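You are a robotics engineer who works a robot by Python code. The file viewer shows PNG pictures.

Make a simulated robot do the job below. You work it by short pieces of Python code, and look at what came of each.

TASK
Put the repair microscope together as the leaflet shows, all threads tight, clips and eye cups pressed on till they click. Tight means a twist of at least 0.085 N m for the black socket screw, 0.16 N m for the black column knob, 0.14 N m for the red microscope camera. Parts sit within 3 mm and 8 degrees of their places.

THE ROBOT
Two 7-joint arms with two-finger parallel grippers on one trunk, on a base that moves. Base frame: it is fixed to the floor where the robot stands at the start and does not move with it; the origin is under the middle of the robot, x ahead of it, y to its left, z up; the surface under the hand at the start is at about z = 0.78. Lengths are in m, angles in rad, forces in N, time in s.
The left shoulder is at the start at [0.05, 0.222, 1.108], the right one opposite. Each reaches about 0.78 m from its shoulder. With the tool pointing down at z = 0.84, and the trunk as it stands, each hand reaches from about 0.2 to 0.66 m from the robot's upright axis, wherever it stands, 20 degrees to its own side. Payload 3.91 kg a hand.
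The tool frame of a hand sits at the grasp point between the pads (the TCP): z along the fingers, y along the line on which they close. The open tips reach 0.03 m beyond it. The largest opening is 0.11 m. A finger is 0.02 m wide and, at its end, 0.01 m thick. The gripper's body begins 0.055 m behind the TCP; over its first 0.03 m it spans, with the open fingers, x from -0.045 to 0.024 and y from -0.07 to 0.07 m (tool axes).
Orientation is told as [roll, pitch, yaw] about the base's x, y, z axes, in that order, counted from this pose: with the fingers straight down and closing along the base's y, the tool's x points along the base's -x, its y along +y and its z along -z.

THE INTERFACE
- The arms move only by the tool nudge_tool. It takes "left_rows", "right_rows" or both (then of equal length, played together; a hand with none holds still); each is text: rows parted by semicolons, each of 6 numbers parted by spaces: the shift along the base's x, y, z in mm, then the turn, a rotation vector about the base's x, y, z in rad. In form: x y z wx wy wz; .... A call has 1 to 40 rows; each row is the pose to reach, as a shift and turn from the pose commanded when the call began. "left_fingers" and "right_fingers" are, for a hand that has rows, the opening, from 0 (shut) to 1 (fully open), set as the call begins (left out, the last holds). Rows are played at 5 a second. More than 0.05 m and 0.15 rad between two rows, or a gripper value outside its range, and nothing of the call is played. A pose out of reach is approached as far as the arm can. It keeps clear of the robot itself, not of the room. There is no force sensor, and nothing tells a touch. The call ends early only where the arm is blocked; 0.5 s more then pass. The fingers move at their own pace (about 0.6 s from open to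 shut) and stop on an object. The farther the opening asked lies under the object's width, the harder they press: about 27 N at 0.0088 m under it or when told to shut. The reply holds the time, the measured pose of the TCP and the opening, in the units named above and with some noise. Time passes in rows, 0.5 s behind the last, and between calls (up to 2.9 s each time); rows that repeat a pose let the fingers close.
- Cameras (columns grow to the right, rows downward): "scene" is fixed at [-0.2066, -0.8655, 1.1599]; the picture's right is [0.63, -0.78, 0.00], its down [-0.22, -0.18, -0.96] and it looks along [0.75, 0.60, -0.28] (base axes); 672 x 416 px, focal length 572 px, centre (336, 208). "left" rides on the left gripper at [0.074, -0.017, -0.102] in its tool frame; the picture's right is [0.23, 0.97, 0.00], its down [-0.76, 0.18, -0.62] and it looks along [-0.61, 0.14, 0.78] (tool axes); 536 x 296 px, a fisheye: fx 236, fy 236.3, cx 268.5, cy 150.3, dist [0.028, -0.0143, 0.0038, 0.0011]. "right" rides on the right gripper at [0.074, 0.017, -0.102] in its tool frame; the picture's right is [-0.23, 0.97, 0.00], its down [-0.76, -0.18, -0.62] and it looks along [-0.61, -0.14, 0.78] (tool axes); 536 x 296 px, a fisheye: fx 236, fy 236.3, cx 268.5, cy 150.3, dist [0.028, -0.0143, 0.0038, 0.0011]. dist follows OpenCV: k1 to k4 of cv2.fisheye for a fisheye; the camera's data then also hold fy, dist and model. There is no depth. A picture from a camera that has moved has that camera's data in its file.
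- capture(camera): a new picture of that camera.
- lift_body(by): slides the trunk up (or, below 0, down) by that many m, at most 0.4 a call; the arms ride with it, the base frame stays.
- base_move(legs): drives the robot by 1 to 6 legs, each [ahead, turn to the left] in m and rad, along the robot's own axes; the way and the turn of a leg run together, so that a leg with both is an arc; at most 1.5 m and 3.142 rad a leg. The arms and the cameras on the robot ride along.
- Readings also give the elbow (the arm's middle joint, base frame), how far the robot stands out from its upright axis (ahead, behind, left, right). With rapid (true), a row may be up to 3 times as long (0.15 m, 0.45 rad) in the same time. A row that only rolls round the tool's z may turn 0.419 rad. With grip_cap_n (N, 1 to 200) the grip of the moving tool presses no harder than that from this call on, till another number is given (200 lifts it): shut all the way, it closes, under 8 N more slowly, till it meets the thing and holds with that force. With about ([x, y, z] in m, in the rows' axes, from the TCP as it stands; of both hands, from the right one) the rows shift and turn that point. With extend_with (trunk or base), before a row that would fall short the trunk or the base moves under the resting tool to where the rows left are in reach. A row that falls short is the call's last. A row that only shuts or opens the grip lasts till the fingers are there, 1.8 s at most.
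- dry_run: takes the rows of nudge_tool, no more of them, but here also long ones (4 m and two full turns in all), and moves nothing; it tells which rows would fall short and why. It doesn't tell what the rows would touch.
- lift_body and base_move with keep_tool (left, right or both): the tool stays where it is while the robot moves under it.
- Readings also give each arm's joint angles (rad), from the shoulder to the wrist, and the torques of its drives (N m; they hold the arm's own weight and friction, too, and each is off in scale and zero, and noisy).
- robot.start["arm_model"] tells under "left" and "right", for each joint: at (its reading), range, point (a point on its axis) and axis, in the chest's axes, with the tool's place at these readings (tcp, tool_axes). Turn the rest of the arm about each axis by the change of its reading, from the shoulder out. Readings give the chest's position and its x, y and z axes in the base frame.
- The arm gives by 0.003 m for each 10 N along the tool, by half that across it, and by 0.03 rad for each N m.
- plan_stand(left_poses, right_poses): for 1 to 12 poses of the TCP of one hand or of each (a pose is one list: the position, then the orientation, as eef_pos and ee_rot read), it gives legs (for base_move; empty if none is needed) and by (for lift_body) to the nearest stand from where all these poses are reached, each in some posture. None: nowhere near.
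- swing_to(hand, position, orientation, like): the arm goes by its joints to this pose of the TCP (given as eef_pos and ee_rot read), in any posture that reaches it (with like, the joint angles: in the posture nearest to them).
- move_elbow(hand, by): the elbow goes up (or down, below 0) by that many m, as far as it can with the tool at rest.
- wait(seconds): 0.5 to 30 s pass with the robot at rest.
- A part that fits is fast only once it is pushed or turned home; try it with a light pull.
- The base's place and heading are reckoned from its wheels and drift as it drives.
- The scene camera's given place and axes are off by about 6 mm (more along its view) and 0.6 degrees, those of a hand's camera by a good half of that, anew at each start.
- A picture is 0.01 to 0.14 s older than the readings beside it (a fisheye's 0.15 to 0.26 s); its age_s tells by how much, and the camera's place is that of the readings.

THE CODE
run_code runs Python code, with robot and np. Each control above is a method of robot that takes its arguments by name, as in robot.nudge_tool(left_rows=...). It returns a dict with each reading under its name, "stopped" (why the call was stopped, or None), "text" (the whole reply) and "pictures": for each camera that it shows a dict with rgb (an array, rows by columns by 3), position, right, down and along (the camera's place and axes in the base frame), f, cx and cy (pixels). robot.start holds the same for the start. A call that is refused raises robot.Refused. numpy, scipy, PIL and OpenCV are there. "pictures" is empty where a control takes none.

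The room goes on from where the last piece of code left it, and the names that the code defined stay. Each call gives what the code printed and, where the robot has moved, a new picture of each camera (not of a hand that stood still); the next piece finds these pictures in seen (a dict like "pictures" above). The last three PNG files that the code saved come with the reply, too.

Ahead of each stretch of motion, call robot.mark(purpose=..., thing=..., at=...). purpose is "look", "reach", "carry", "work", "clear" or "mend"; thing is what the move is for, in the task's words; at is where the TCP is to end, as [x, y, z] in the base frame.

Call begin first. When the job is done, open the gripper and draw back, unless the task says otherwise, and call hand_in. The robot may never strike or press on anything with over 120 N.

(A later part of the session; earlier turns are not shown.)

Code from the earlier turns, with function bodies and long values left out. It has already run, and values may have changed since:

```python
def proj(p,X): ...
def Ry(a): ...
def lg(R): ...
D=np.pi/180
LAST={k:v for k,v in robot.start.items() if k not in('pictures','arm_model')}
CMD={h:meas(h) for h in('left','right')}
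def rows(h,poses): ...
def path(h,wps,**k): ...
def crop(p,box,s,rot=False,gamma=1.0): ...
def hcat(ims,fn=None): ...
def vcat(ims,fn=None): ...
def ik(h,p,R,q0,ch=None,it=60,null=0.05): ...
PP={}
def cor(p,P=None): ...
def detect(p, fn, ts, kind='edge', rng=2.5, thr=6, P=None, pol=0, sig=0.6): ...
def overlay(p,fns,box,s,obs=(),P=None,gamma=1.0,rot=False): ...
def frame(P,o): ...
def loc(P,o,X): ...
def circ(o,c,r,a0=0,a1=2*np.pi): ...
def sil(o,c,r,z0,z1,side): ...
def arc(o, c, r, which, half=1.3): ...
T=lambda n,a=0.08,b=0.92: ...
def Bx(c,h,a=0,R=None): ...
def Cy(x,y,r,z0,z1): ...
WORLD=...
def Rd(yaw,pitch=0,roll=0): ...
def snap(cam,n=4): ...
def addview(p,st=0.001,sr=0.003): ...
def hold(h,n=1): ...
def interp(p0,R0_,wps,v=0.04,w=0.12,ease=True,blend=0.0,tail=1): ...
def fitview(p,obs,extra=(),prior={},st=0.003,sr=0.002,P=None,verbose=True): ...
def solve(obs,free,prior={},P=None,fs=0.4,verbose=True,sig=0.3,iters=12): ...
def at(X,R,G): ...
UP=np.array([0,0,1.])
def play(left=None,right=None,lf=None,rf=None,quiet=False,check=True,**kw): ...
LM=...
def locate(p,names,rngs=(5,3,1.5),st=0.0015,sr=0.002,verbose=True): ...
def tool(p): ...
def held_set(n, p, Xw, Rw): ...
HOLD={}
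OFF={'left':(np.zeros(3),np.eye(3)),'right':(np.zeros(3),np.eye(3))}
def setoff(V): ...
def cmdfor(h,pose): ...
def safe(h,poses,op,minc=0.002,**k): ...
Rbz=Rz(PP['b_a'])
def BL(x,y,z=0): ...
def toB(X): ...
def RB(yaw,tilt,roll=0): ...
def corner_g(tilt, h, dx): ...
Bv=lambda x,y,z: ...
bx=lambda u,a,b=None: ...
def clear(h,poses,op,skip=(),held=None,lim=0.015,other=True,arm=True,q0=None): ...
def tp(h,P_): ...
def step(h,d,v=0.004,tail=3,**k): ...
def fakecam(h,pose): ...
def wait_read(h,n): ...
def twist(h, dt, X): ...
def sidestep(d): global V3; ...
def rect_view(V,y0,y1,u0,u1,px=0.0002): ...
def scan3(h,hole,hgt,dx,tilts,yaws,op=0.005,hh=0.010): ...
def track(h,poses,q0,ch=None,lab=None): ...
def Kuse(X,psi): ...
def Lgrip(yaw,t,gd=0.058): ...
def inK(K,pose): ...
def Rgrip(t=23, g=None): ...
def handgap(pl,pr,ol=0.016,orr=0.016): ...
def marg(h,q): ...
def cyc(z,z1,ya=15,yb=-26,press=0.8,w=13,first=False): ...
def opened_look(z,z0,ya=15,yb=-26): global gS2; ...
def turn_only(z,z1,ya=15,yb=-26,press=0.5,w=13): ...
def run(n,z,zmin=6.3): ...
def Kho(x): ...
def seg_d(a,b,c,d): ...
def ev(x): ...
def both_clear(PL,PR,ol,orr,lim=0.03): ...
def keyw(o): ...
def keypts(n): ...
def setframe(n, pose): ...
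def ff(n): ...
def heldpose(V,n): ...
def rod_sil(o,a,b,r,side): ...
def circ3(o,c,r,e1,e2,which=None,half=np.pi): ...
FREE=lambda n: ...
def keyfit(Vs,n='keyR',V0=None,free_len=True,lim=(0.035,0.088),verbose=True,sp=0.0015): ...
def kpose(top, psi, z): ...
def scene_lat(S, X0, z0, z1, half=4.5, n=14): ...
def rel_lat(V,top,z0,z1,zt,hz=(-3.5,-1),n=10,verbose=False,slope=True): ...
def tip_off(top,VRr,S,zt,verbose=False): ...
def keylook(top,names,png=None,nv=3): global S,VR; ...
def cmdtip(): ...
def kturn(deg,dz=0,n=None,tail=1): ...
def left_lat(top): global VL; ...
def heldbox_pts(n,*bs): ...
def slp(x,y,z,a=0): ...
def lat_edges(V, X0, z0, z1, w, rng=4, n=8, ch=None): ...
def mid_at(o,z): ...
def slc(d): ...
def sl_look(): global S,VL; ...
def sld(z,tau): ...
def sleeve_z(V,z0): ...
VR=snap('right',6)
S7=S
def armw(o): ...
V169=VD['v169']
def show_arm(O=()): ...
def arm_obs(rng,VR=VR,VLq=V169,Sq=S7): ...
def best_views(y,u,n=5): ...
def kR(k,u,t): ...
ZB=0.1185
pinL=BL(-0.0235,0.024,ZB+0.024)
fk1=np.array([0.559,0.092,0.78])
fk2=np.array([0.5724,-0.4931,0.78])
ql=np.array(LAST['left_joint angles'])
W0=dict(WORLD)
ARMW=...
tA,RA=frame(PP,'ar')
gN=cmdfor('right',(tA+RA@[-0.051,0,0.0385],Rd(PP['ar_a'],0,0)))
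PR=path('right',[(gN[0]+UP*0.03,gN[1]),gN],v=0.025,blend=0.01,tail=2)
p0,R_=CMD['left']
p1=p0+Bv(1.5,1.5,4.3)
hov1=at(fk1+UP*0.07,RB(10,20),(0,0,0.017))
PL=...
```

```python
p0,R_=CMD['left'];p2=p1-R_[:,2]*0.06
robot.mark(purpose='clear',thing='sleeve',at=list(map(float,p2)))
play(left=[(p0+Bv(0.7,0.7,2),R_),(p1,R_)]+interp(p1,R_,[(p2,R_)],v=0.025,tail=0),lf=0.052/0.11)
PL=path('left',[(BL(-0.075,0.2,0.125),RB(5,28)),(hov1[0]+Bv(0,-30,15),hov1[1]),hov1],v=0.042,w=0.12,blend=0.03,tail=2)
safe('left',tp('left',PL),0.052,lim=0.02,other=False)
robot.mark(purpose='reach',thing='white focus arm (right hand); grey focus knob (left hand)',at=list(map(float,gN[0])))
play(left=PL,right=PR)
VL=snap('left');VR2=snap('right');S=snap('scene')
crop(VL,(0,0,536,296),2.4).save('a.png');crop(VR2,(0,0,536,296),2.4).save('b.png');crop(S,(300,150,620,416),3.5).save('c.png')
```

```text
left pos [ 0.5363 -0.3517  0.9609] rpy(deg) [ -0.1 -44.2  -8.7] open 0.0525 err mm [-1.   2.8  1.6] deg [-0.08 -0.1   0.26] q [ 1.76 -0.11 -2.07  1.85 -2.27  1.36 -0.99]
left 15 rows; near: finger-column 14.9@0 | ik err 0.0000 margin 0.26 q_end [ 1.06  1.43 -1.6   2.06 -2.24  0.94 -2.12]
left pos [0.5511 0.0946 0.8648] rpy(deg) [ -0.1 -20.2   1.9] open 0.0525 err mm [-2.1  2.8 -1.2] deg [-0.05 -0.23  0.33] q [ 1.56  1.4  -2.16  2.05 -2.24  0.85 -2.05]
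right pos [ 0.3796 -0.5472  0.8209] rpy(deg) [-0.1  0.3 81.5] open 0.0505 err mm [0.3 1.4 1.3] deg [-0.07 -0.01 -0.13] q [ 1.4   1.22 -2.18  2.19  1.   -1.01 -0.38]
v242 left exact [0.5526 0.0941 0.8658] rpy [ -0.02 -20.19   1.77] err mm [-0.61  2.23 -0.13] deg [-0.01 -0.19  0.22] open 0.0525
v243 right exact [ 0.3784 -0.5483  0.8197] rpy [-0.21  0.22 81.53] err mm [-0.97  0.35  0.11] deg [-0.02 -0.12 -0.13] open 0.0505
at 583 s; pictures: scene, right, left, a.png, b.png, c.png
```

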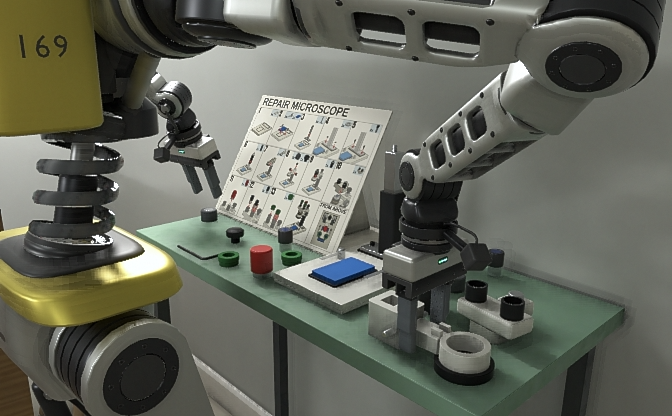

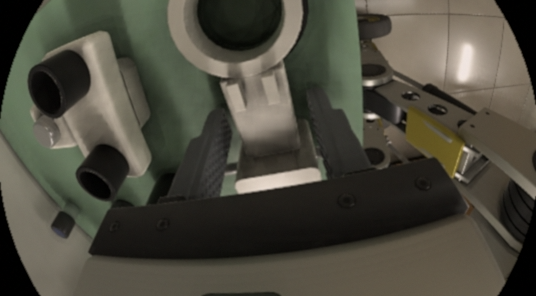

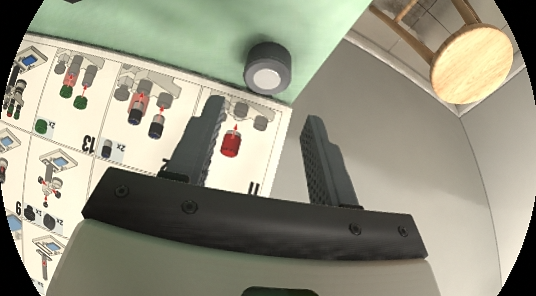

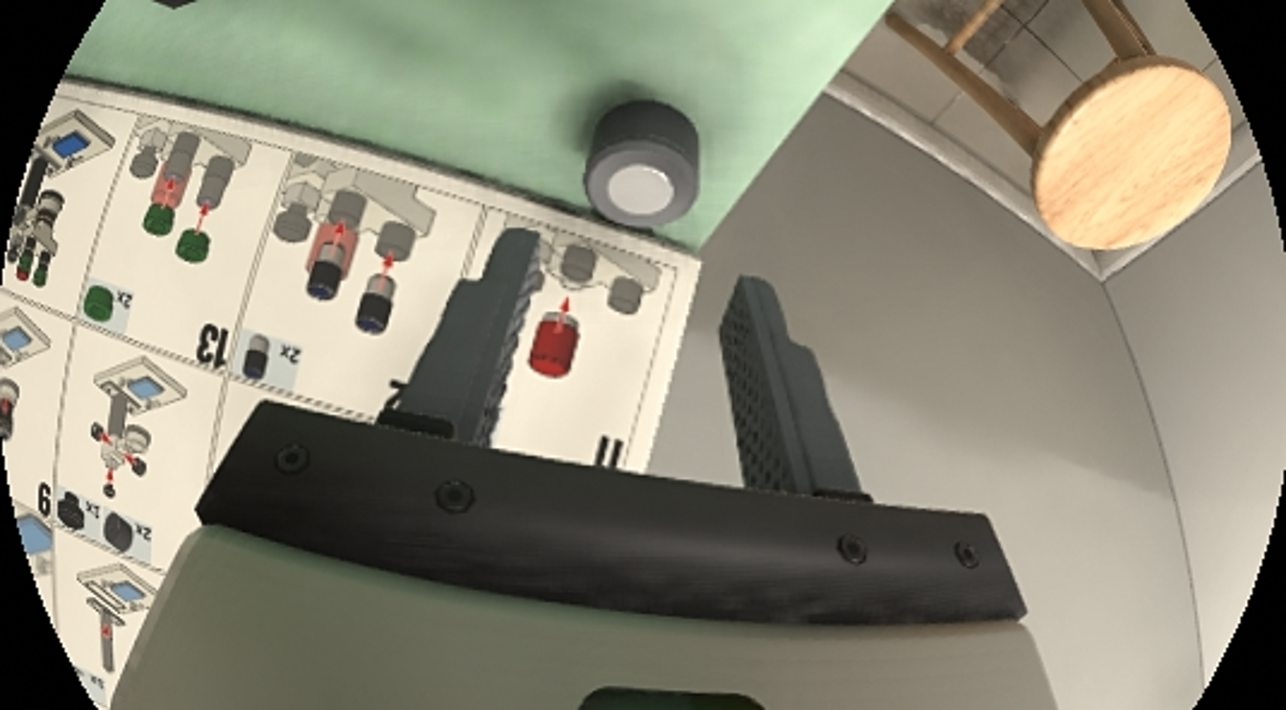

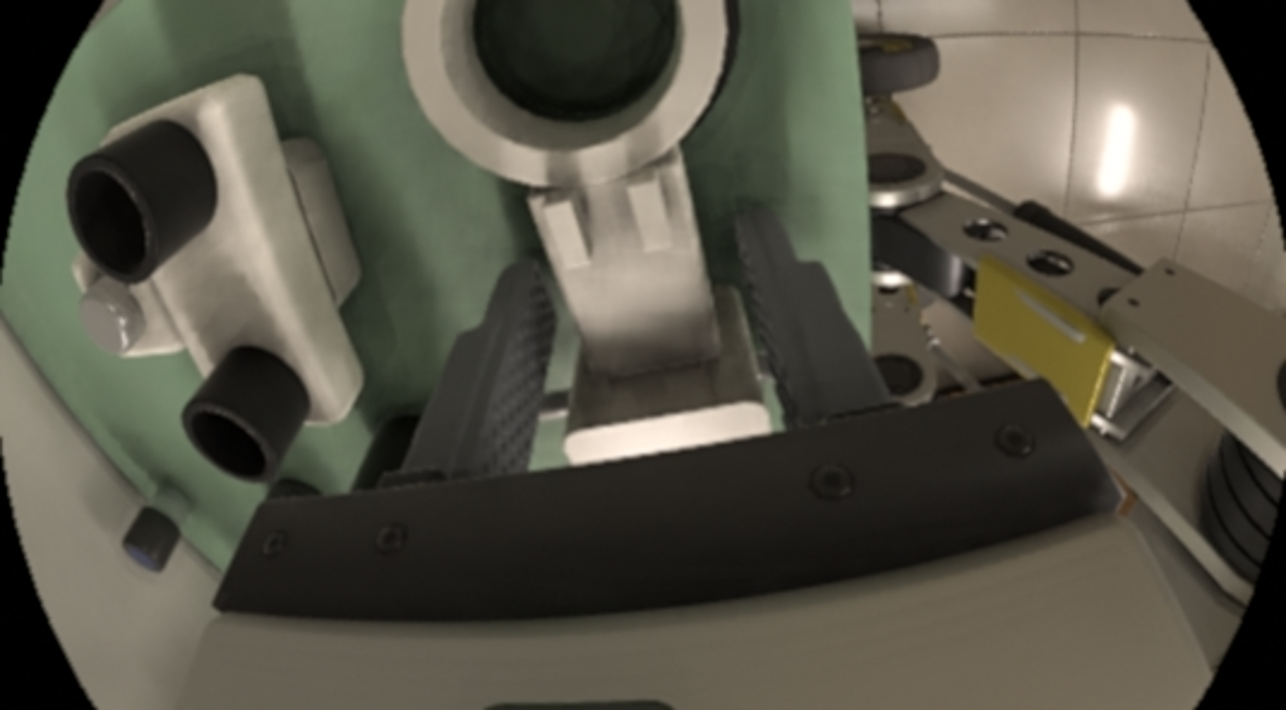

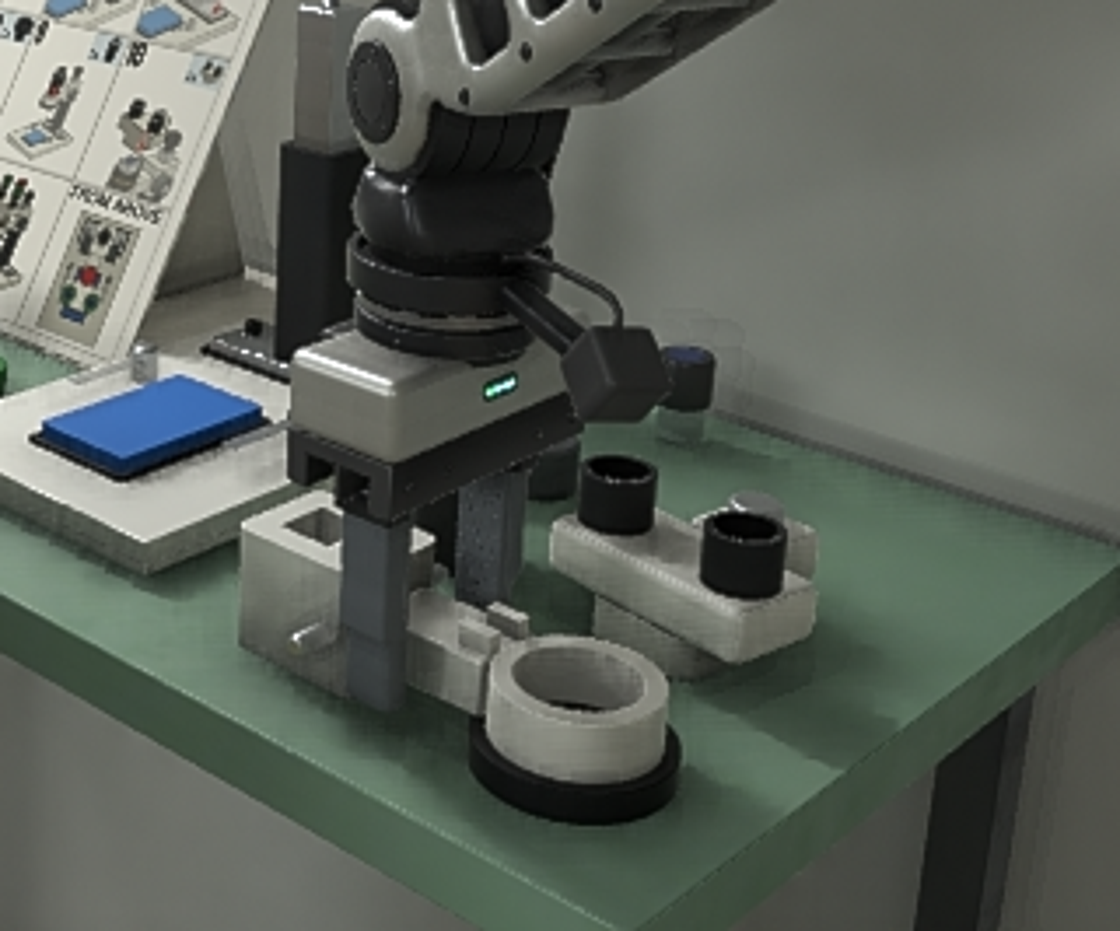

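```python
VRa=VR2;VLk=VL;Sa=S
for k,v in addview(VRa,0.0015,0.002).items():PP.setdefault(k,0.)
AW=armw('ar');allw=[f for k in('top','vert','neck','ring','lugs','pins') for f in AW[k]]
overlay(VRa,allw,(150,0,390,210),5).save('a.png')
print([k for k in PP if 'fk1' in k or k.startswith('f1') or k.startswith('fk')],LM['fk1'])
print({k:round(v*1000,1) for k,v in PP.items() if not(k[0] in'vLRS' and (k[1].isdigit() or k[1]=='x'))})
```

```text
['f1_x', 'f1_y', 'f1_z'] [(<function circ.<locals>.f at 0x7f4cb343a8e0>, 'edge', 1, 14)]
{'scene_tx': 0.6, 'scene_ty': -1.0, 'scene_tz': -1.3, 'scene_rx': -3.3, 'scene_ry': 12.3, 'scene_rz': -4.8, 'left_tx': 2.2, 'left_ty': -1.5, 'left_tz': -4.4, 'left_rx': 3.5, 'left_ry': 4.0, 'left_rz': -5.3, 'right_tx': 1.2, 'right_ty': 2.0, 'right_tz': 3.6, 'right_rx': 8.7, 'right_ry': -6.0, 'right_rz': 1.0, 's0_x': 6.4, 's0_y': 3.6, 's0_a': 1.5, 'p0_x': 407.7, 'p0_y': -254.0, 'p0_z': 794.5, 'p1_x': 422.9, 'p1_y': -367.9, 'p1_z': 799.5, 'p2_x': 431.7, 'p2_y': -309.2, 'p2_z': 799.0, 'p3_x': 524.5, 'p3_y': -323.2, 'p3_z': 799.2, 'p4_x': 516.1, 'p4_y': -382.1, 'p4_z': 799.6, 'p5_x': 593.7, 'p5_y': -318.2, 'p5_z': 797.7, 'p6_x': 580.4, 'p6_y': -407.2, 'p6_z': 797.6, 'p7_x': 416.4, 'p7_y': -217.6, 'p7_z': 827.9, 'p8_x': 414.7, 'p8_y': -136.0, 'p8_z': 796.5, 'p9_x': 487.1, 'p9_y': -218.8, 'p9_z': 796.8, 'p10_x': 522.2, 'p10_y': -171.9, 'p10_z': 823.9, 'p11_x': 549.2, 'p11_y': 31.0, 'p11_z': 889.2, 'p12_x': 557.6, 'p12_y': 90.5, 'p12_z': 803.6, 'p13_x': 417.5, 'p13_y': 150.7, 'p13_z': 779.4, 'p14_x': 429.1, 'p14_y': 120.2, 'p14_z': 789.0, 'p15_x': 406.3, 'p15_y': 0.1, 'p15_z': 783.2, 'p16_x': 665.9, 'p16_y': -520.9, 'p16_z': 821.7, 'p17_x': 687.1, 'p17_y': -294.2, 'p17_z': 1036.2, 'p18_x': 483.7, 'p18_y': -502.8, 'p18_z': 866.1, 'p19_x': 585.7, 'p19_y': -670.0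, 'p19_z': 788.1, 'p20_x': 672.1, 'p20_y': -724.9, 'p20_z': 779.7, 'b_x': 587.6, 'b_y': -362.8, 'b_z': 799.1, 'b_a': -147.6, 'b_h': 45.0, 'b_mx': -114.9, 'b_ml': 47.2, 'b_mw': 30.3, 'b_fl': 22.1, 'b_fw': 59.3, 'b_x0': -195.1, 'b_x1': 34.6, 'b_w': 80.1, 'tz': 780.0, 'm_x': 471.9, 'm_y': 90.4, 'm_z': 789.4, 'm_a': -76.7, 'm_l': 45.0, 'm_w': 28.0, 'ftip': 29.8, 'fw': 9.9, 'fgap': 1.5, 't_x': 419.3, 't_y': 150.3, 't_z': 780.0, 't_a': -147.0, 'k_x': 392.9, 'k_y': -91.4, 'k_z': 782.1, 'k_a': -146.9, 'c1top_x': 468.9, 'c1top_y': -5.5, 'c1top_z': 795.3, 'c1tip_x': 421.5, 'c1tip_y': 1.6, 'c1tip_z': 789.6, 'c2tip_x': 453.7, 'c2tip_y': 26.3, 'c2tip_z': 789.7, 'ks_x': 426.4, 'ks_y': -95.4, 'ks_z': 781.5, 'kl_x': 406.9, 'kl_y': 2.1, 'kl_z': 781.1, 'hm_x': -3.7, 'hm_y': 0, 'hm_z': 19.3, 'hm_a': 1.6, 'hm_rx': 0.0, 'hm_ry': 0.0, 'm_t': 10.0, 'b_t': -1.6, 'b_hx': -0.2, 'b_px': -70.0, 'b_py': 52.0, 'b_pz': 10.3, 'b_pr': 2.6, 'mb_x': -114.7, 'mb_y': 0.0, 'mb_z': 8.4, 'mb_a': 0.0, 'mb_rx': 0, 'mb_ry': 0, 'c1_x': np.float64(510.7), 'c1_y': np.float64(-403.9), 'c1_z': np.float64(797.5), 'c1_a': -147.6, 'c2_x': np.float64(526.0), 'c2_y': np.float64(-301.0), 'c2_z': np.float64(797.5), 'c2_a': -147.6, 'cl_r': 6.8, 'cl_h': 17.5, 'cl_l': 48.0, 'cl_w': 4.2, 'cl_t': 11.3, 'sl_x': np.float64(587.4), 'sl_y': np.float64(-362.6), 'sl_z': 806.3, 'sl_a': -147.6, 'sl_w': 17.8, 'sl_i': 12.2, 'sl_h': 110.0, 'cl_r2': 6.2, 'u1_x': 414.6, 'u1_y': -136.7, 'u1_z': 797.2, 'u2_x': 488.1, 'u2_y': -219.1, 'u2_z': 797.1, 'e1_x': 522.8, 'e1_y': -171.6, 'e1_z': 824.2, 'e2_x': 665.7, 'e2_y': -521.1, 'e2_z': 822.6, 'f1_x': 559.2, 'f1_y': 92.1, 'f1_z': 803.3, 'rd_x': 416.3, 'rd_y': -217.5, 'rd_z': 826.5, 'zm_x': 484.6, 'zm_y': -502.5, 'zm_z': 866.1, 'f2_x': 572.4, 'f2_y': -493.1, 'f2_z': 803.2, 'u_i': 10.9, 'u_o': 18.6, 'e_r':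 8.7, 'f_r': 10.0, 'rd_r': 18.5, 'zm_r': 10.4, 'b_hr': 3.2, 'hc_x': 501.0, 'hc_y': 21.1, 'hc_z': np.float64(779.5), 'hc_a': -82.2, 'cl_r3': 4.8, 'co_x': np.float64(587.3), 'co_y': np.float64(-362.4), 'co_z': np.float64(797.5), 'co_a': -147.6, 'co_fl': 20.5, 'co_fw': 57.9, 'co_ft': 8.1, 'co_w': 11.6, 'co_h': 185.5, 'co_sr': 4.0, 'co_sh': 198.0, 'h_x': 670.0, 'h_y': -392.4, 'h_z': 779.5, 'h_a': -39.9, 'h_s': 24.7, 'h_wz': 21.3, 'h_sz': 24.7, 'h_t': 12.2, 'h_l': 16.2, 'h_w': 48.4, 'w_o': 5.4, 'w_i': 3.1, 'w_t': 1.6, 's_r': 4.5, 's_h': 5.3, 's_k': 2.8, 'h_rl': 10.0, 'h_rw': 3.3, 'w1_dx': 0.1, 'w1_dy': -0.7, 'w2_dx': -0.1, 'w2_dy': 0.8, 's1_dx': -0.1, 's1_dy': 0.5, 's2_dx': -0.2, 's2_dy': -0.6, 'hw_x': np.float64(516.9), 'hw_y': np.float64(-306.1), 'hw_z': np.float64(859.3), 'hw_rx': 0, 'hw_ry': 0, 'co_rx': 0.0, 'co_ry': 0.0, 'r_w': 1.6, 'r_h': 3.0, 'wl_x': np.float64(594.6), 'wl_y': np.float64(-318.4), 'wl_z': np.float64(807.1), 'wl_rx': 0, 'wl_ry': 0, 'lf_x0': -50.7, 'lf_y0': 84.5, 'lf_x1': 88.9, 'lf_y1': 83.0, 'ww_x': np.float64(581.6), 'ww_y': np.float64(-406.8), 'ww_z': np.float64(812.2), 'ww_rx': 0, 'ww_ry': 0, 'ss_x': np.float64(580.9), 'ss_y': np.float64(-407.2), 'ss_z': np.float64(812.4), 'wr_x': np.float64(581.2), 'wr_y': np.float64(-405.8), 'wr_z': np.float64(807.1), 's_L': 21.4, 'ss_rx': 0, 'ss_ry': 0, 'wr_rx': 0.0, 'wr_ry': 0.0, 'sr_x': np.float64(581.0), 'sr_y': np.float64(-407.3), 'sr_z': np.float64(812.2), 'kk_x': np.float64(392.9), 'kk_y': np.float64(-91.4), 'kk_z': np.float64(782.5), 'kk_a': -146.9, 'kL': 92.2, 'kS': 33.5, 'ky_x': np.float64(539.6), 'ky_y': np.float64(-287.1), 'ky_z': np.float64(986.9), 'ky_u': 0.0, 'ky_v': 0.0, 'ky_w': 0.0, 'kr': 2.5, 'sh_x': np.float64(589.0), 'sh_y': np.float64(-362.6), 'sh_z': np.float64(979.8), 'sh_u': 0.0, 'sh_v': 0.0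, 'sh_w': 0.0, 'ar_x': 384.6, 'ar_y': -497.8, 'ar_z': 780.0, 'ar_a': 1428.5, 'a_xa': 36.2, 'a_xb': 24.3, 'a_w': 23.9, 'a_h': 49.8, 'a_hi': 12.1, 'a_wn': 16.4, 'a_zn': 32.6, 'a_zb': 12.9, 'a_L': 114.9, 'a_ro': 30.2, 'a_ri': 22.1, 'a_zr': 33.5, 'a_rl': 36.1, 'a_zl': 11.7, 'a_xp': 23.0, 'a_zp': 24.0, 'a_yp': 42.0, 'a_rp': 3.5, 'a_l0': 72.5, 'a_l1': 84.5, 'a_y0': 6.0, 'a_y1': 12.0, 'a_lz': 40.5}
at 583 s; pictures: a.png
```

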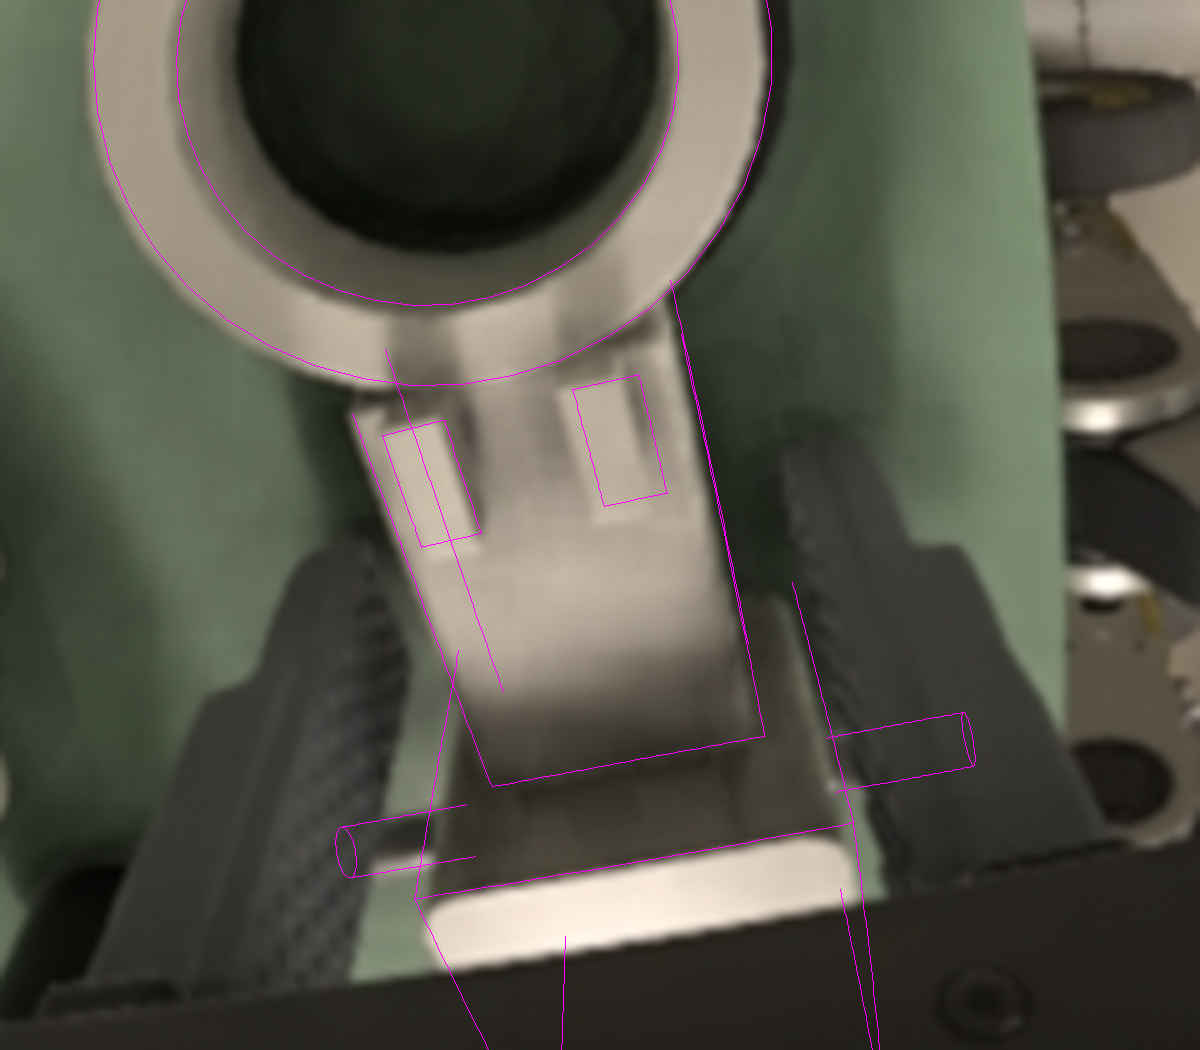

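```python
LM.pop('col',None)
locate(Sa,['mat','cup1','cup2','eye1','eye2','red','fk1'],st=0.0005,sr=0.001)
ims=[]
for V in(VR,S7,V169,VRa):
    for sg in(1,-1):
        X=loc(PP,'ar',[-0.023,sg*0.033,0.024]);u=proj(cor(V),X)
        w=22 if V['cam']!='scene' else 14
        ims.append(vcat([crop(V,bx(u,w),300/(2*w)),overlay(V,AW['pins']+AW['vert'],bx(u,w),300/(2*w))]))
hcat(ims[:4],'a.png');hcat(ims[4:],'b.png')
```

```text
n 117 mad px 0.29 v244_tx=-0.2(0.4) v244_rx=1.3(0.4) v244_ty=-0.3(0.4) v244_ry=0.5(0.5) v244_tz=-0.3(0.4) v244_rz=-0.5(0.4)
at 583 s; pictures: a.png, b.png
```

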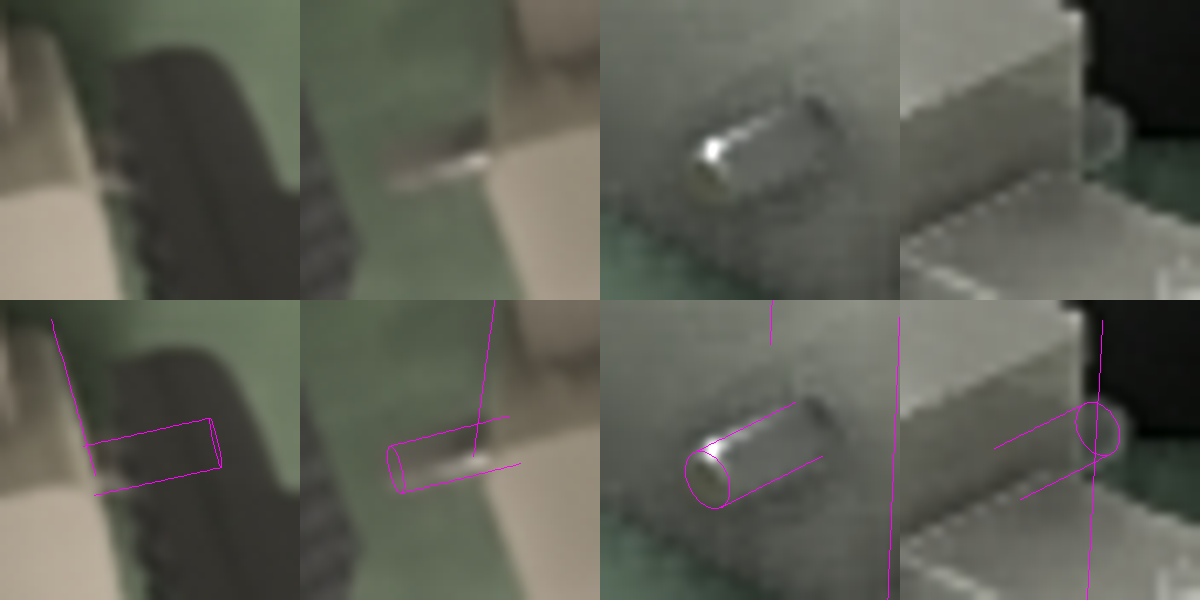

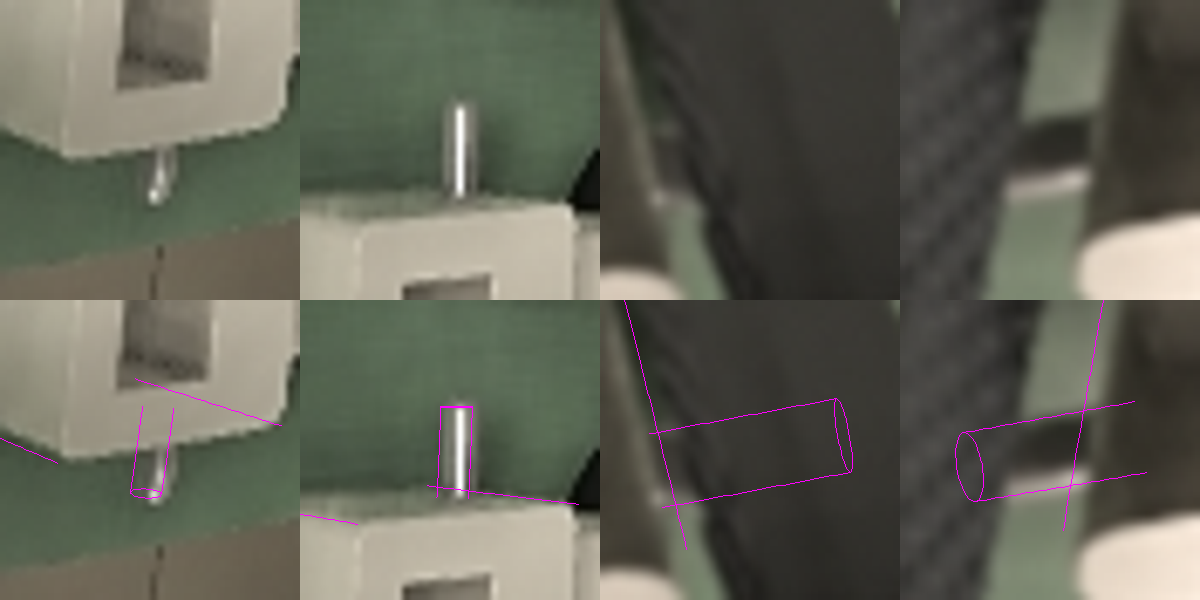

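```python
def fkw(o):
    return dict(cap=[circ(o,(0,0,'k_h'),'k_rc')],side=[sil(o,(0,0,0),'k_r',0.002,0.017,1),sil(o,(0,0,0),'k_r',0.002,0.017,-1)],bot=[arc(o,(0,0,0),'k_r','near',1.4)],top=[arc(o,(0,0,'k_h2'),'k_r','far',1.4),arc(o,(0,0,'k_h2'),'k_r','near',1.4)])
PP.update(g1_x=0.5592,g1_y=0.0921,g1_z=0.780,k_h=0.0233,k_rc=0.010,k_r=0.0168,k_h2=0.021)
KW=fkw('g1');u=proj(cor(VLk),loc(PP,'g1',[0,0,0.012]))
hcat([crop(VLk,bx(u,36),9),overlay(VLk,[f for k in KW for f in KW[k]],bx(u,36),9)],'a.png')
u=proj(cor(Sa),loc(PP,'g1',[0,0,0.012]))
hcat([crop(Sa,bx(u,16),18),overlay(Sa,[f for k in KW for f in KW[k]],bx(u,16),18)],'b.png')
```

```text
at 583 s; pictures: a.png, b.png
```

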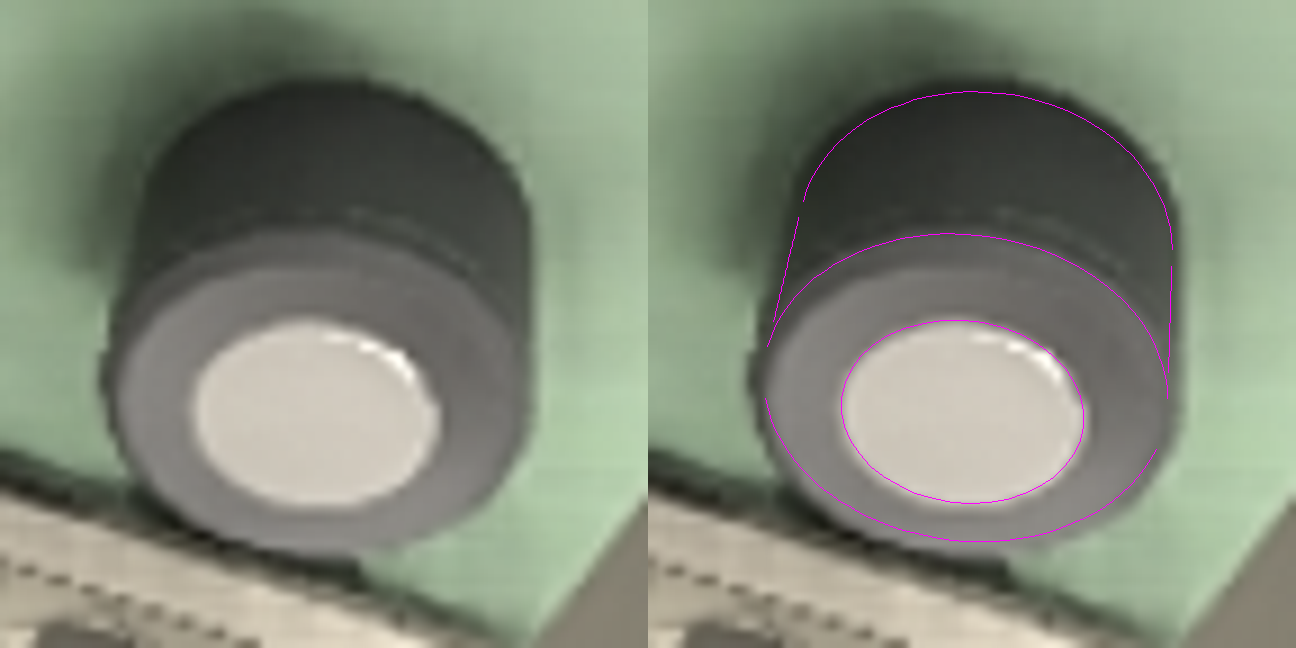

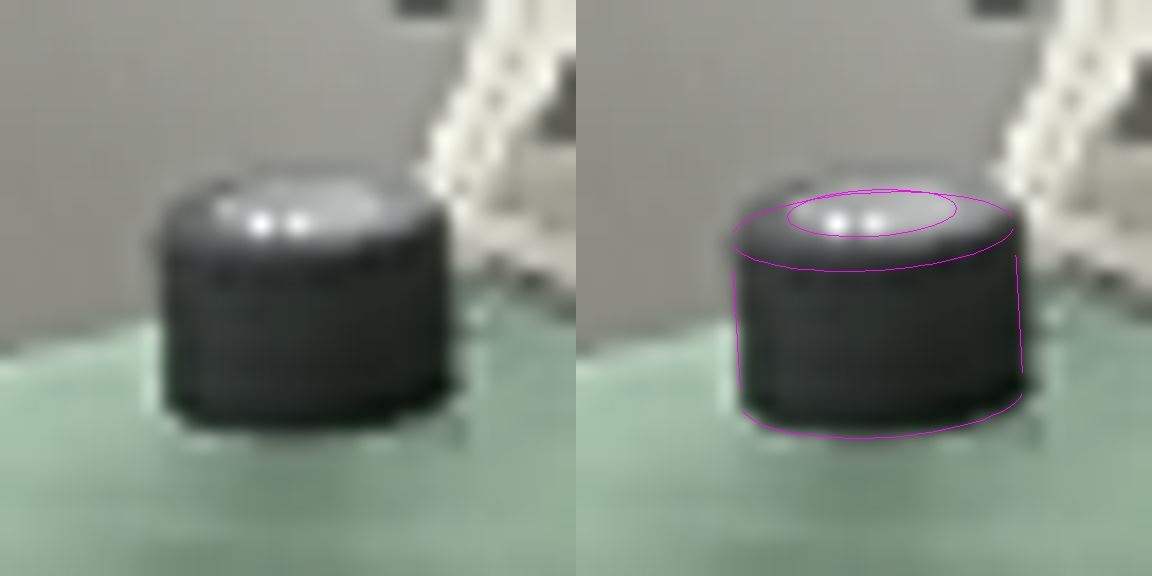

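```python
PP['k_r']=0.0177
for rng in(3,2,1.2):
    O=[detect(VLk,KW['cap'][0],T(24,0,0.96),'edge',rng,4)]+[detect(VLk,f,T(8),'edge',rng,4) for f in KW['side']]+[detect(VLk,KW['bot'][0],T(14),'edge',rng,4)]
    solve(O,['g1_x','g1_y','k_r','k_h','k_rc'],verbose=rng<1.5)
overlay(VLk,[f for k in KW for f in KW[k]],bx(proj(cor(VLk),loc(PP,'g1',[0,0,0.012])),36),9,O).save('a.png')
def arm_obs2(V,o,rng):
    AW=armw(o);O=[];e=lambda f,n,a=0.15,b=0.85,thr=3:O.append(detect(V,f,T(n,a,b),'edge',rng,thr))
    e(circ(o,('-a_L',0,'a_zr'),'a_ro',-1.7,-0.65),10,0,1);e(circ(o,('-a_L',0,'a_zr'),'a_ro',0.7,1.7),10,0,1);e(circ(o,('-a_L',0,'a_zr'),'a_ri',-1.7,1.7),24,0,1)
    e(AW['neck'][0],10,0.25,0.85);e(AW['neck'][2],10,0.25,0.85);e(AW['top'][3],12,0.15,0.85)
    e(AW['vert'][0],4,0.5,0.9);e(AW['vert'][1],6,0.2,0.85)
    e(circ(o,('-a_L',0,'a_zl'),'a_ri',-1.5,1.5),16,0,1)
    return O
for rng in(3,2,1.3):
    O=arm_obs2(VRa,'ar',rng);fitview(VRa,O,st=0.0015,sr=0.002,verbose=rng<1.5)
overlay(VRa,allw,(150,0,390,210),5,O).save('b.png')
t_,R_=tool(VRa);print((t_-tA)@RA*1000,lg(R_@Rd(PP['ar_a'],0,0).T)/D)
```

```text
n 54 mad px 0.15 g1_x=558.9(0.1) g1_y=92.0(0.0) k_r=17.9(0.1) k_h=24.2(0.2) k_rc=10.0(0.1)
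n 90 mad px 0.41 v243_tx=-0.9(0.2) v243_rx=1.7(1.5) v243_ty=-0.7(0.2) v243_ry=0.3(1.6) v243_tz=-0.1(0.1) v243_rz=-0.3(0.9)
[-51.5226  -0.1512  39.6626] [-0.1464 -0.159  -0.3348]
at 583 s; pictures: a.png, b.png
```

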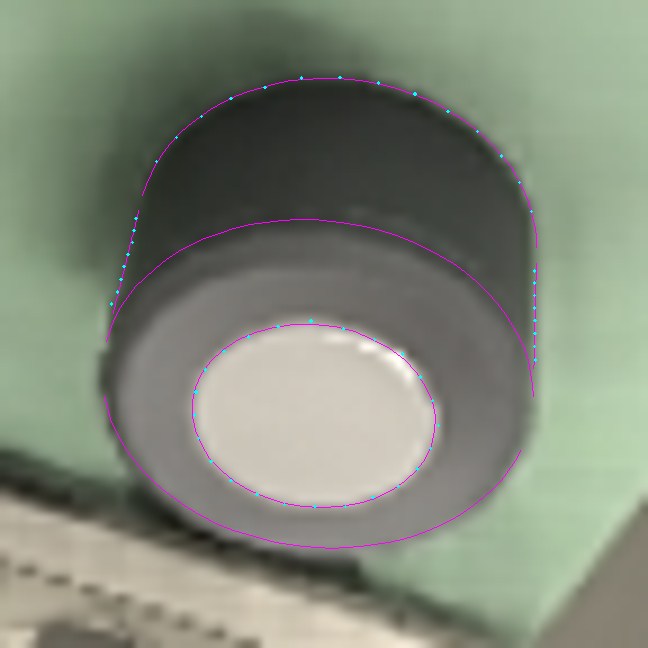

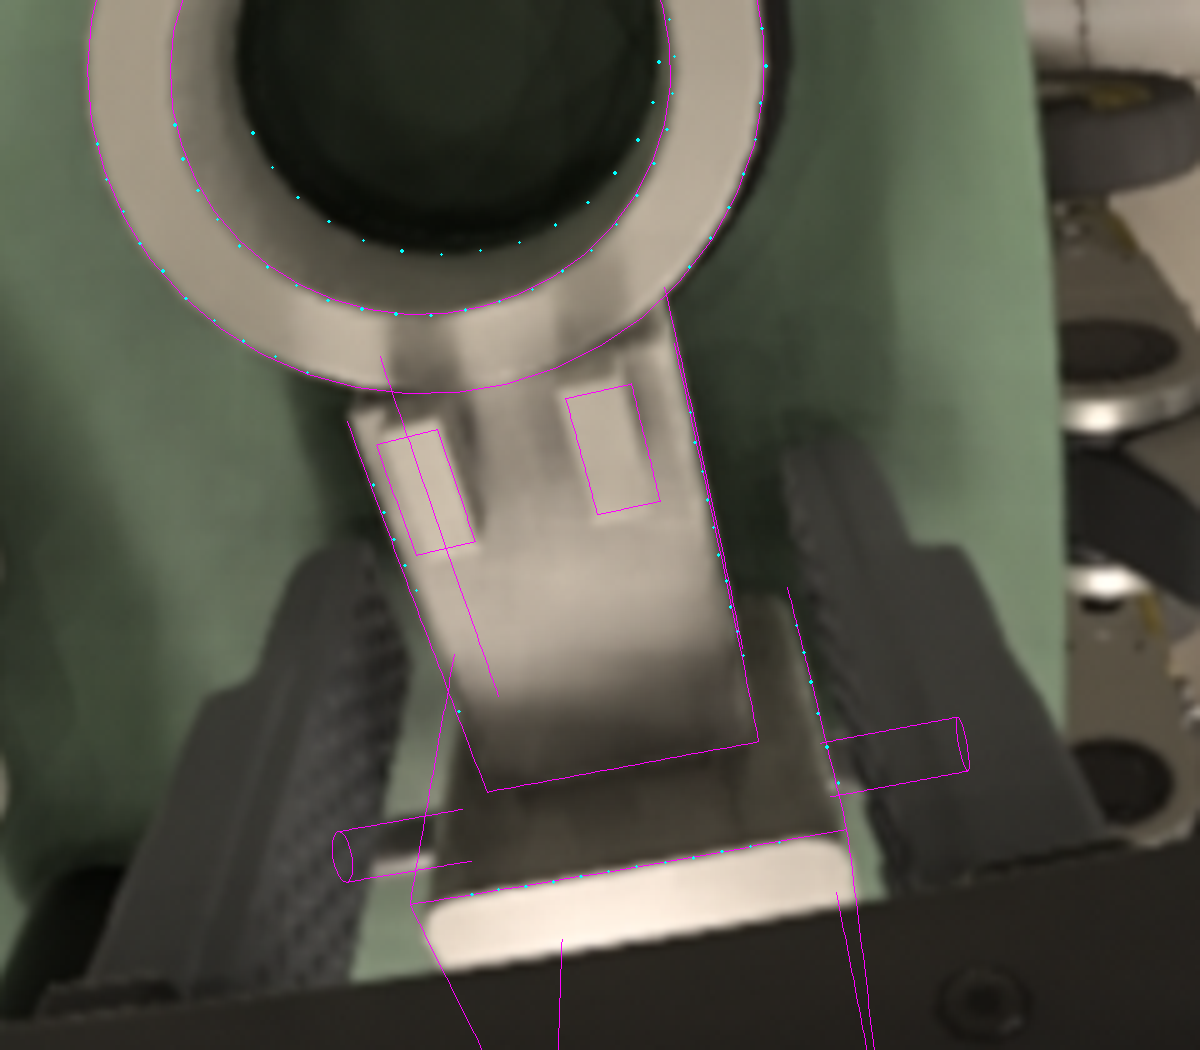

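```python
setoff(VLk);gK=np.array([0.004,0,0.0295]);K1=loc(PP,'g1',[0,0,0])
pk=cmdfor('left',at(K1+UP*0.0062,RB(10,20),gK))
PL=path('left',[(pk[0]+UP*0.025,pk[1]),pk],v=0.022,blend=0.008,tail=1)
safe('left',tp('left',PL),0.052,skip=('fk1',),other=False)
robot.mark(purpose='reach',thing='grey focus knob (left hand); white focus arm (right hand closes)',at=list(map(float,pk[0])))
play(left=PL,right=hold('right'),rf=0)
VL=snap('left');VRb=snap('right')
u=proj(cor(VL),K1+UP*0.012);overlay(VL,[f for k in KW for f in KW[k]],bx(u,70),6).save('a.png')
for k,v in addview(VRb,0.0015,0.002).items():PP.setdefault(k,0.)
overlay(VRb,allw,(150,0,390,210),4).save('b.png')
```

```text
left 6 rows; near: finger-table 4.1@4 | ik err 0.0000 margin 0.48 q_end [ 0.98  1.33 -1.67  1.94 -2.35  0.82 -2.04]
left pos [0.5532 0.0915 0.8164] rpy(deg) [  0.2 -19.9   1.7] open 0.0525 err mm [-0.   1.9  1. ] deg [ 0.15 -0.07  0.45] q [ 1.42  1.29 -2.18  1.94 -2.37  0.74 -1.91]
right pos [ 0.3795 -0.5473  0.8209] rpy(deg) [-0.1  0.4 81.6] open 0.0317 err mm [0.2 1.3 1.3] deg [-0.18  0.01 -0.01] q [ 1.4   1.22 -2.18  2.19  1.   -1.01 -0.38]
v245 left exact [0.5522 0.0919 0.8169] rpy [  0.35 -20.     1.75] err mm [-1.02  2.28  1.48] deg [ 0.32 -0.18  0.55] open 0.0525
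v246 right exact [ 0.3782 -0.5485  0.8198] rpy [-0.18  0.23 81.57] err mm [-1.08  0.17  0.19] deg [-0.02 -0.09 -0.09] open 0.0317
at 584 s; pictures: scene, right, left, a.png, b.png
```

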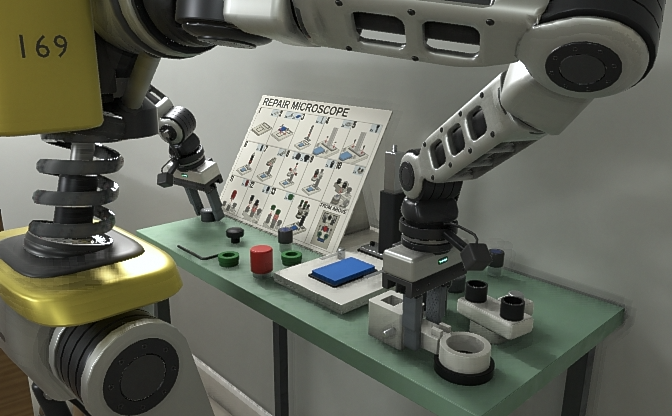

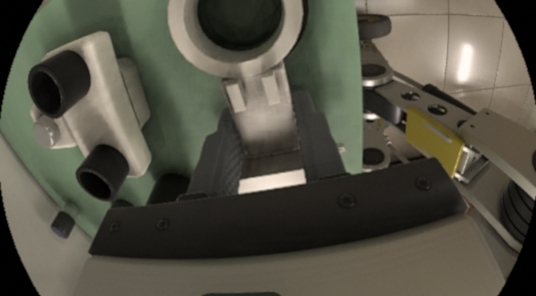

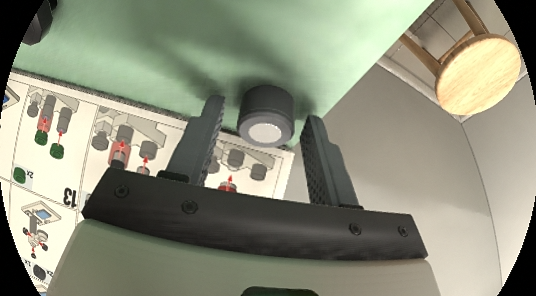

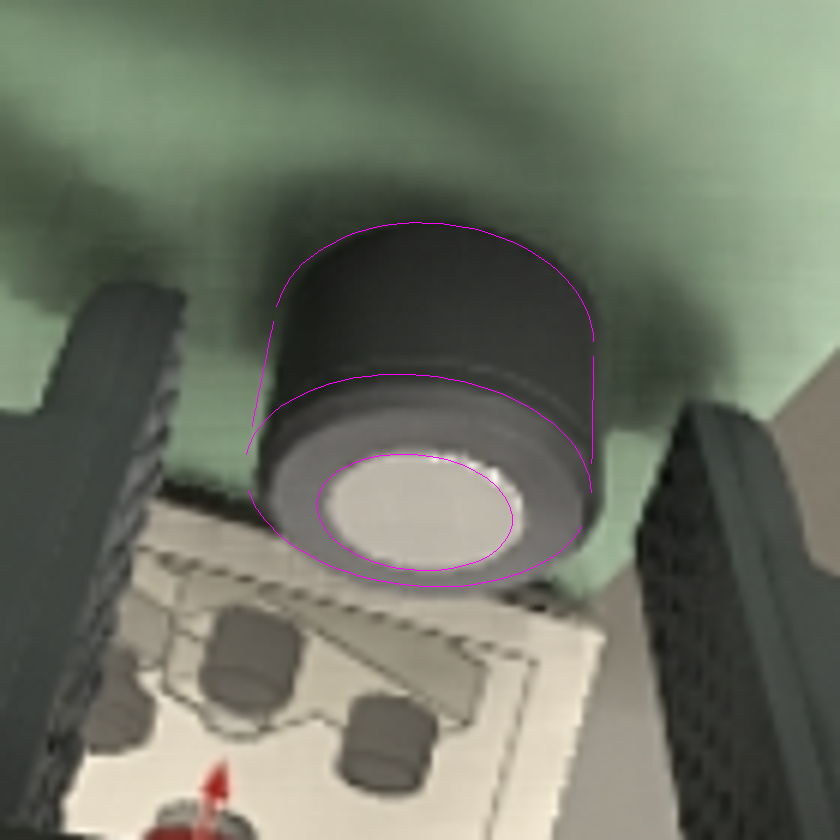

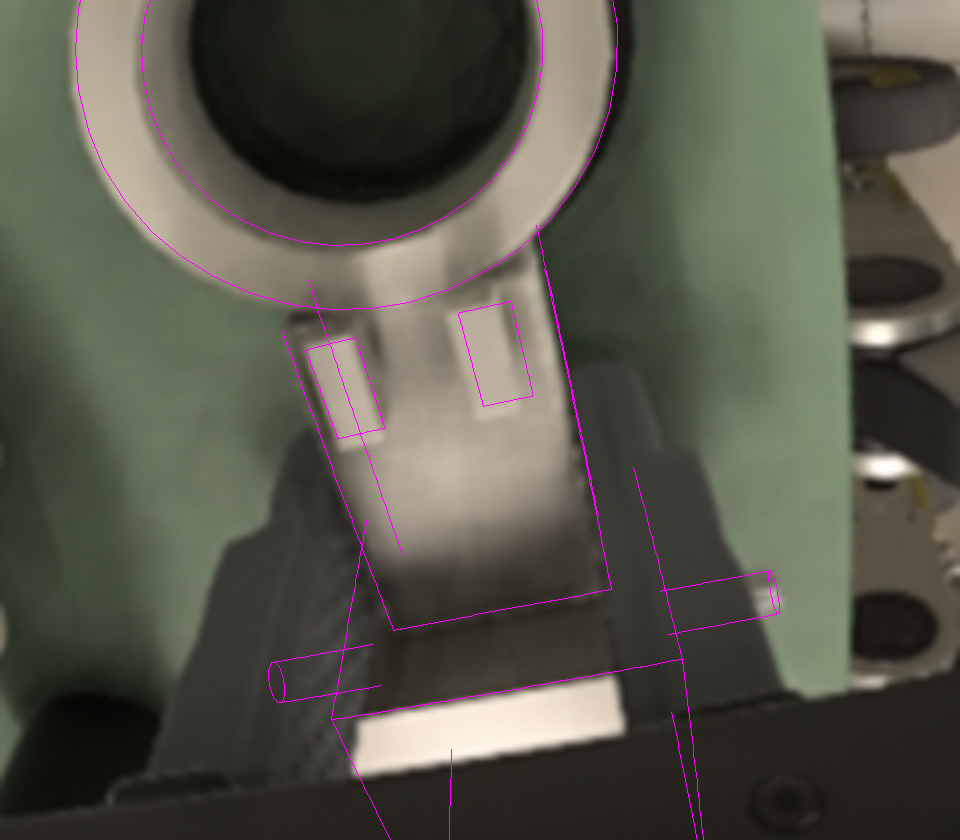

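```python
step('left',(0.3,0.6,-1.4),tail=3,lf=0)
VLb=snap('left')
def arm_obs3(V,o,rng):
    AW=armw(o);O=[];e=lambda f,n,a=0.15,b=0.85,thr=3:O.append(detect(V,f,T(n,a,b),'edge',rng,thr))
    e(circ(o,('-a_L',0,'a_zr'),'a_ro',-1.7,-0.65),10,0,1);e(circ(o,('-a_L',0,'a_zr'),'a_ro',0.7,1.7),10,0,1);e(circ(o,('-a_L',0,'a_zr'),'a_ri',-1.7,1.7),24,0,1)
    e(AW['top'][3],12,0.2,0.75);e(circ(o,('-a_L',0,'a_zl'),'a_ri',-1.5,1.5),16,0,1)
    return O
def fit_held(V,n,fn,obsf,rngs=(3,2,1.3),sp=0.002,sr=0.02,pose=None,extra=(),verbose=True):
    setframe(fn,pose or heldpose(V,n));o=ff(fn);pr={k:(PP[k],sp if k[-1] in'xyz' else sr) for k in FREE(fn)}
    for rng in rngs:
        O=obsf(V,o,rng);solve(O,FREE(fn)+list(extra),pr,verbose=verbose and rng==rngs[-1])
    held_set(n,V,*o(PP));print(n,'in tool mm',np.round(HOLD[n][0]*1000,2));return O
for rng in(3,2,1.3):
    O=arm_obs3(VRb,'ar',rng);fitview(VRb,O,st=0.0015,sr=0.002,verbose=rng<1.5)
held_set('arm',VRb,tA,RA);print(HOLD['arm'][0]*1000,np.round(lg(HOLD['arm'][1]@Ry(np.pi).T)/D,2));setoff(VRb)
def fk_obs(V,o,rng):
    KW=fkw(o);return [detect(V,KW['cap'][0],T(24,0,0.96),'edge',rng,4),detect(V,KW['bot'][0],T(14,0.2,0.8),'edge',rng,3),detect(V,arc(o,(0,0,'k_h2'),'k_r','far',0.9),T(10),'edge',rng,4)]
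O=fit_held(VLb,'fk1','kh',fk_obs,rngs=(5,3,1.5),sp=0.003,sr=0.003,pose=(K1,Rbz))
u=proj(cor(VLb),K1+UP*0.012);KH=fkw(ff('kh'));overlay(VLb,[f for k in KH for f in KH[k]],bx(u,50),8,O).save('a.png')
```

```text
left pos [0.5518 0.0906 0.815 ] rpy(deg) [  0.2 -19.9   1.7] open 0.0345 err mm [-1.8  0.4  1. ] deg [ 0.15 -0.07  0.45] q [ 1.42  1.29 -2.18  1.94 -2.37  0.74 -1.91]
v247 left exact [0.5527 0.0908 0.8148] rpy [  0.43 -19.93   1.73] err mm [-0.9   0.62  0.78] deg [ 0.39 -0.11  0.55] open 0.0345
n 68 mad px 0.40 v246_tx=-0.8(0.2) v246_rx=2.4(1.5) v246_ty=-0.6(0.2) v246_ry=0.2(1.7) v246_tz=-0.4(0.1) v246_rz=0.3(1.9)
[-51.5638   0.4773  39.4493] [-0.15 -0.09 -0.26]
n 40 mad px 0.15 kh_x=558.6(0.2) kh_y=91.0(0.1) kh_z=780.2(0.2) kh_u=0.3(2.8) kh_v=-1.3(2.7) kh_w=0.0(3.0)
fk1 in tool mm [ 6.26 -0.21 34.49]
at 585 s; pictures: scene, left, a.png
```

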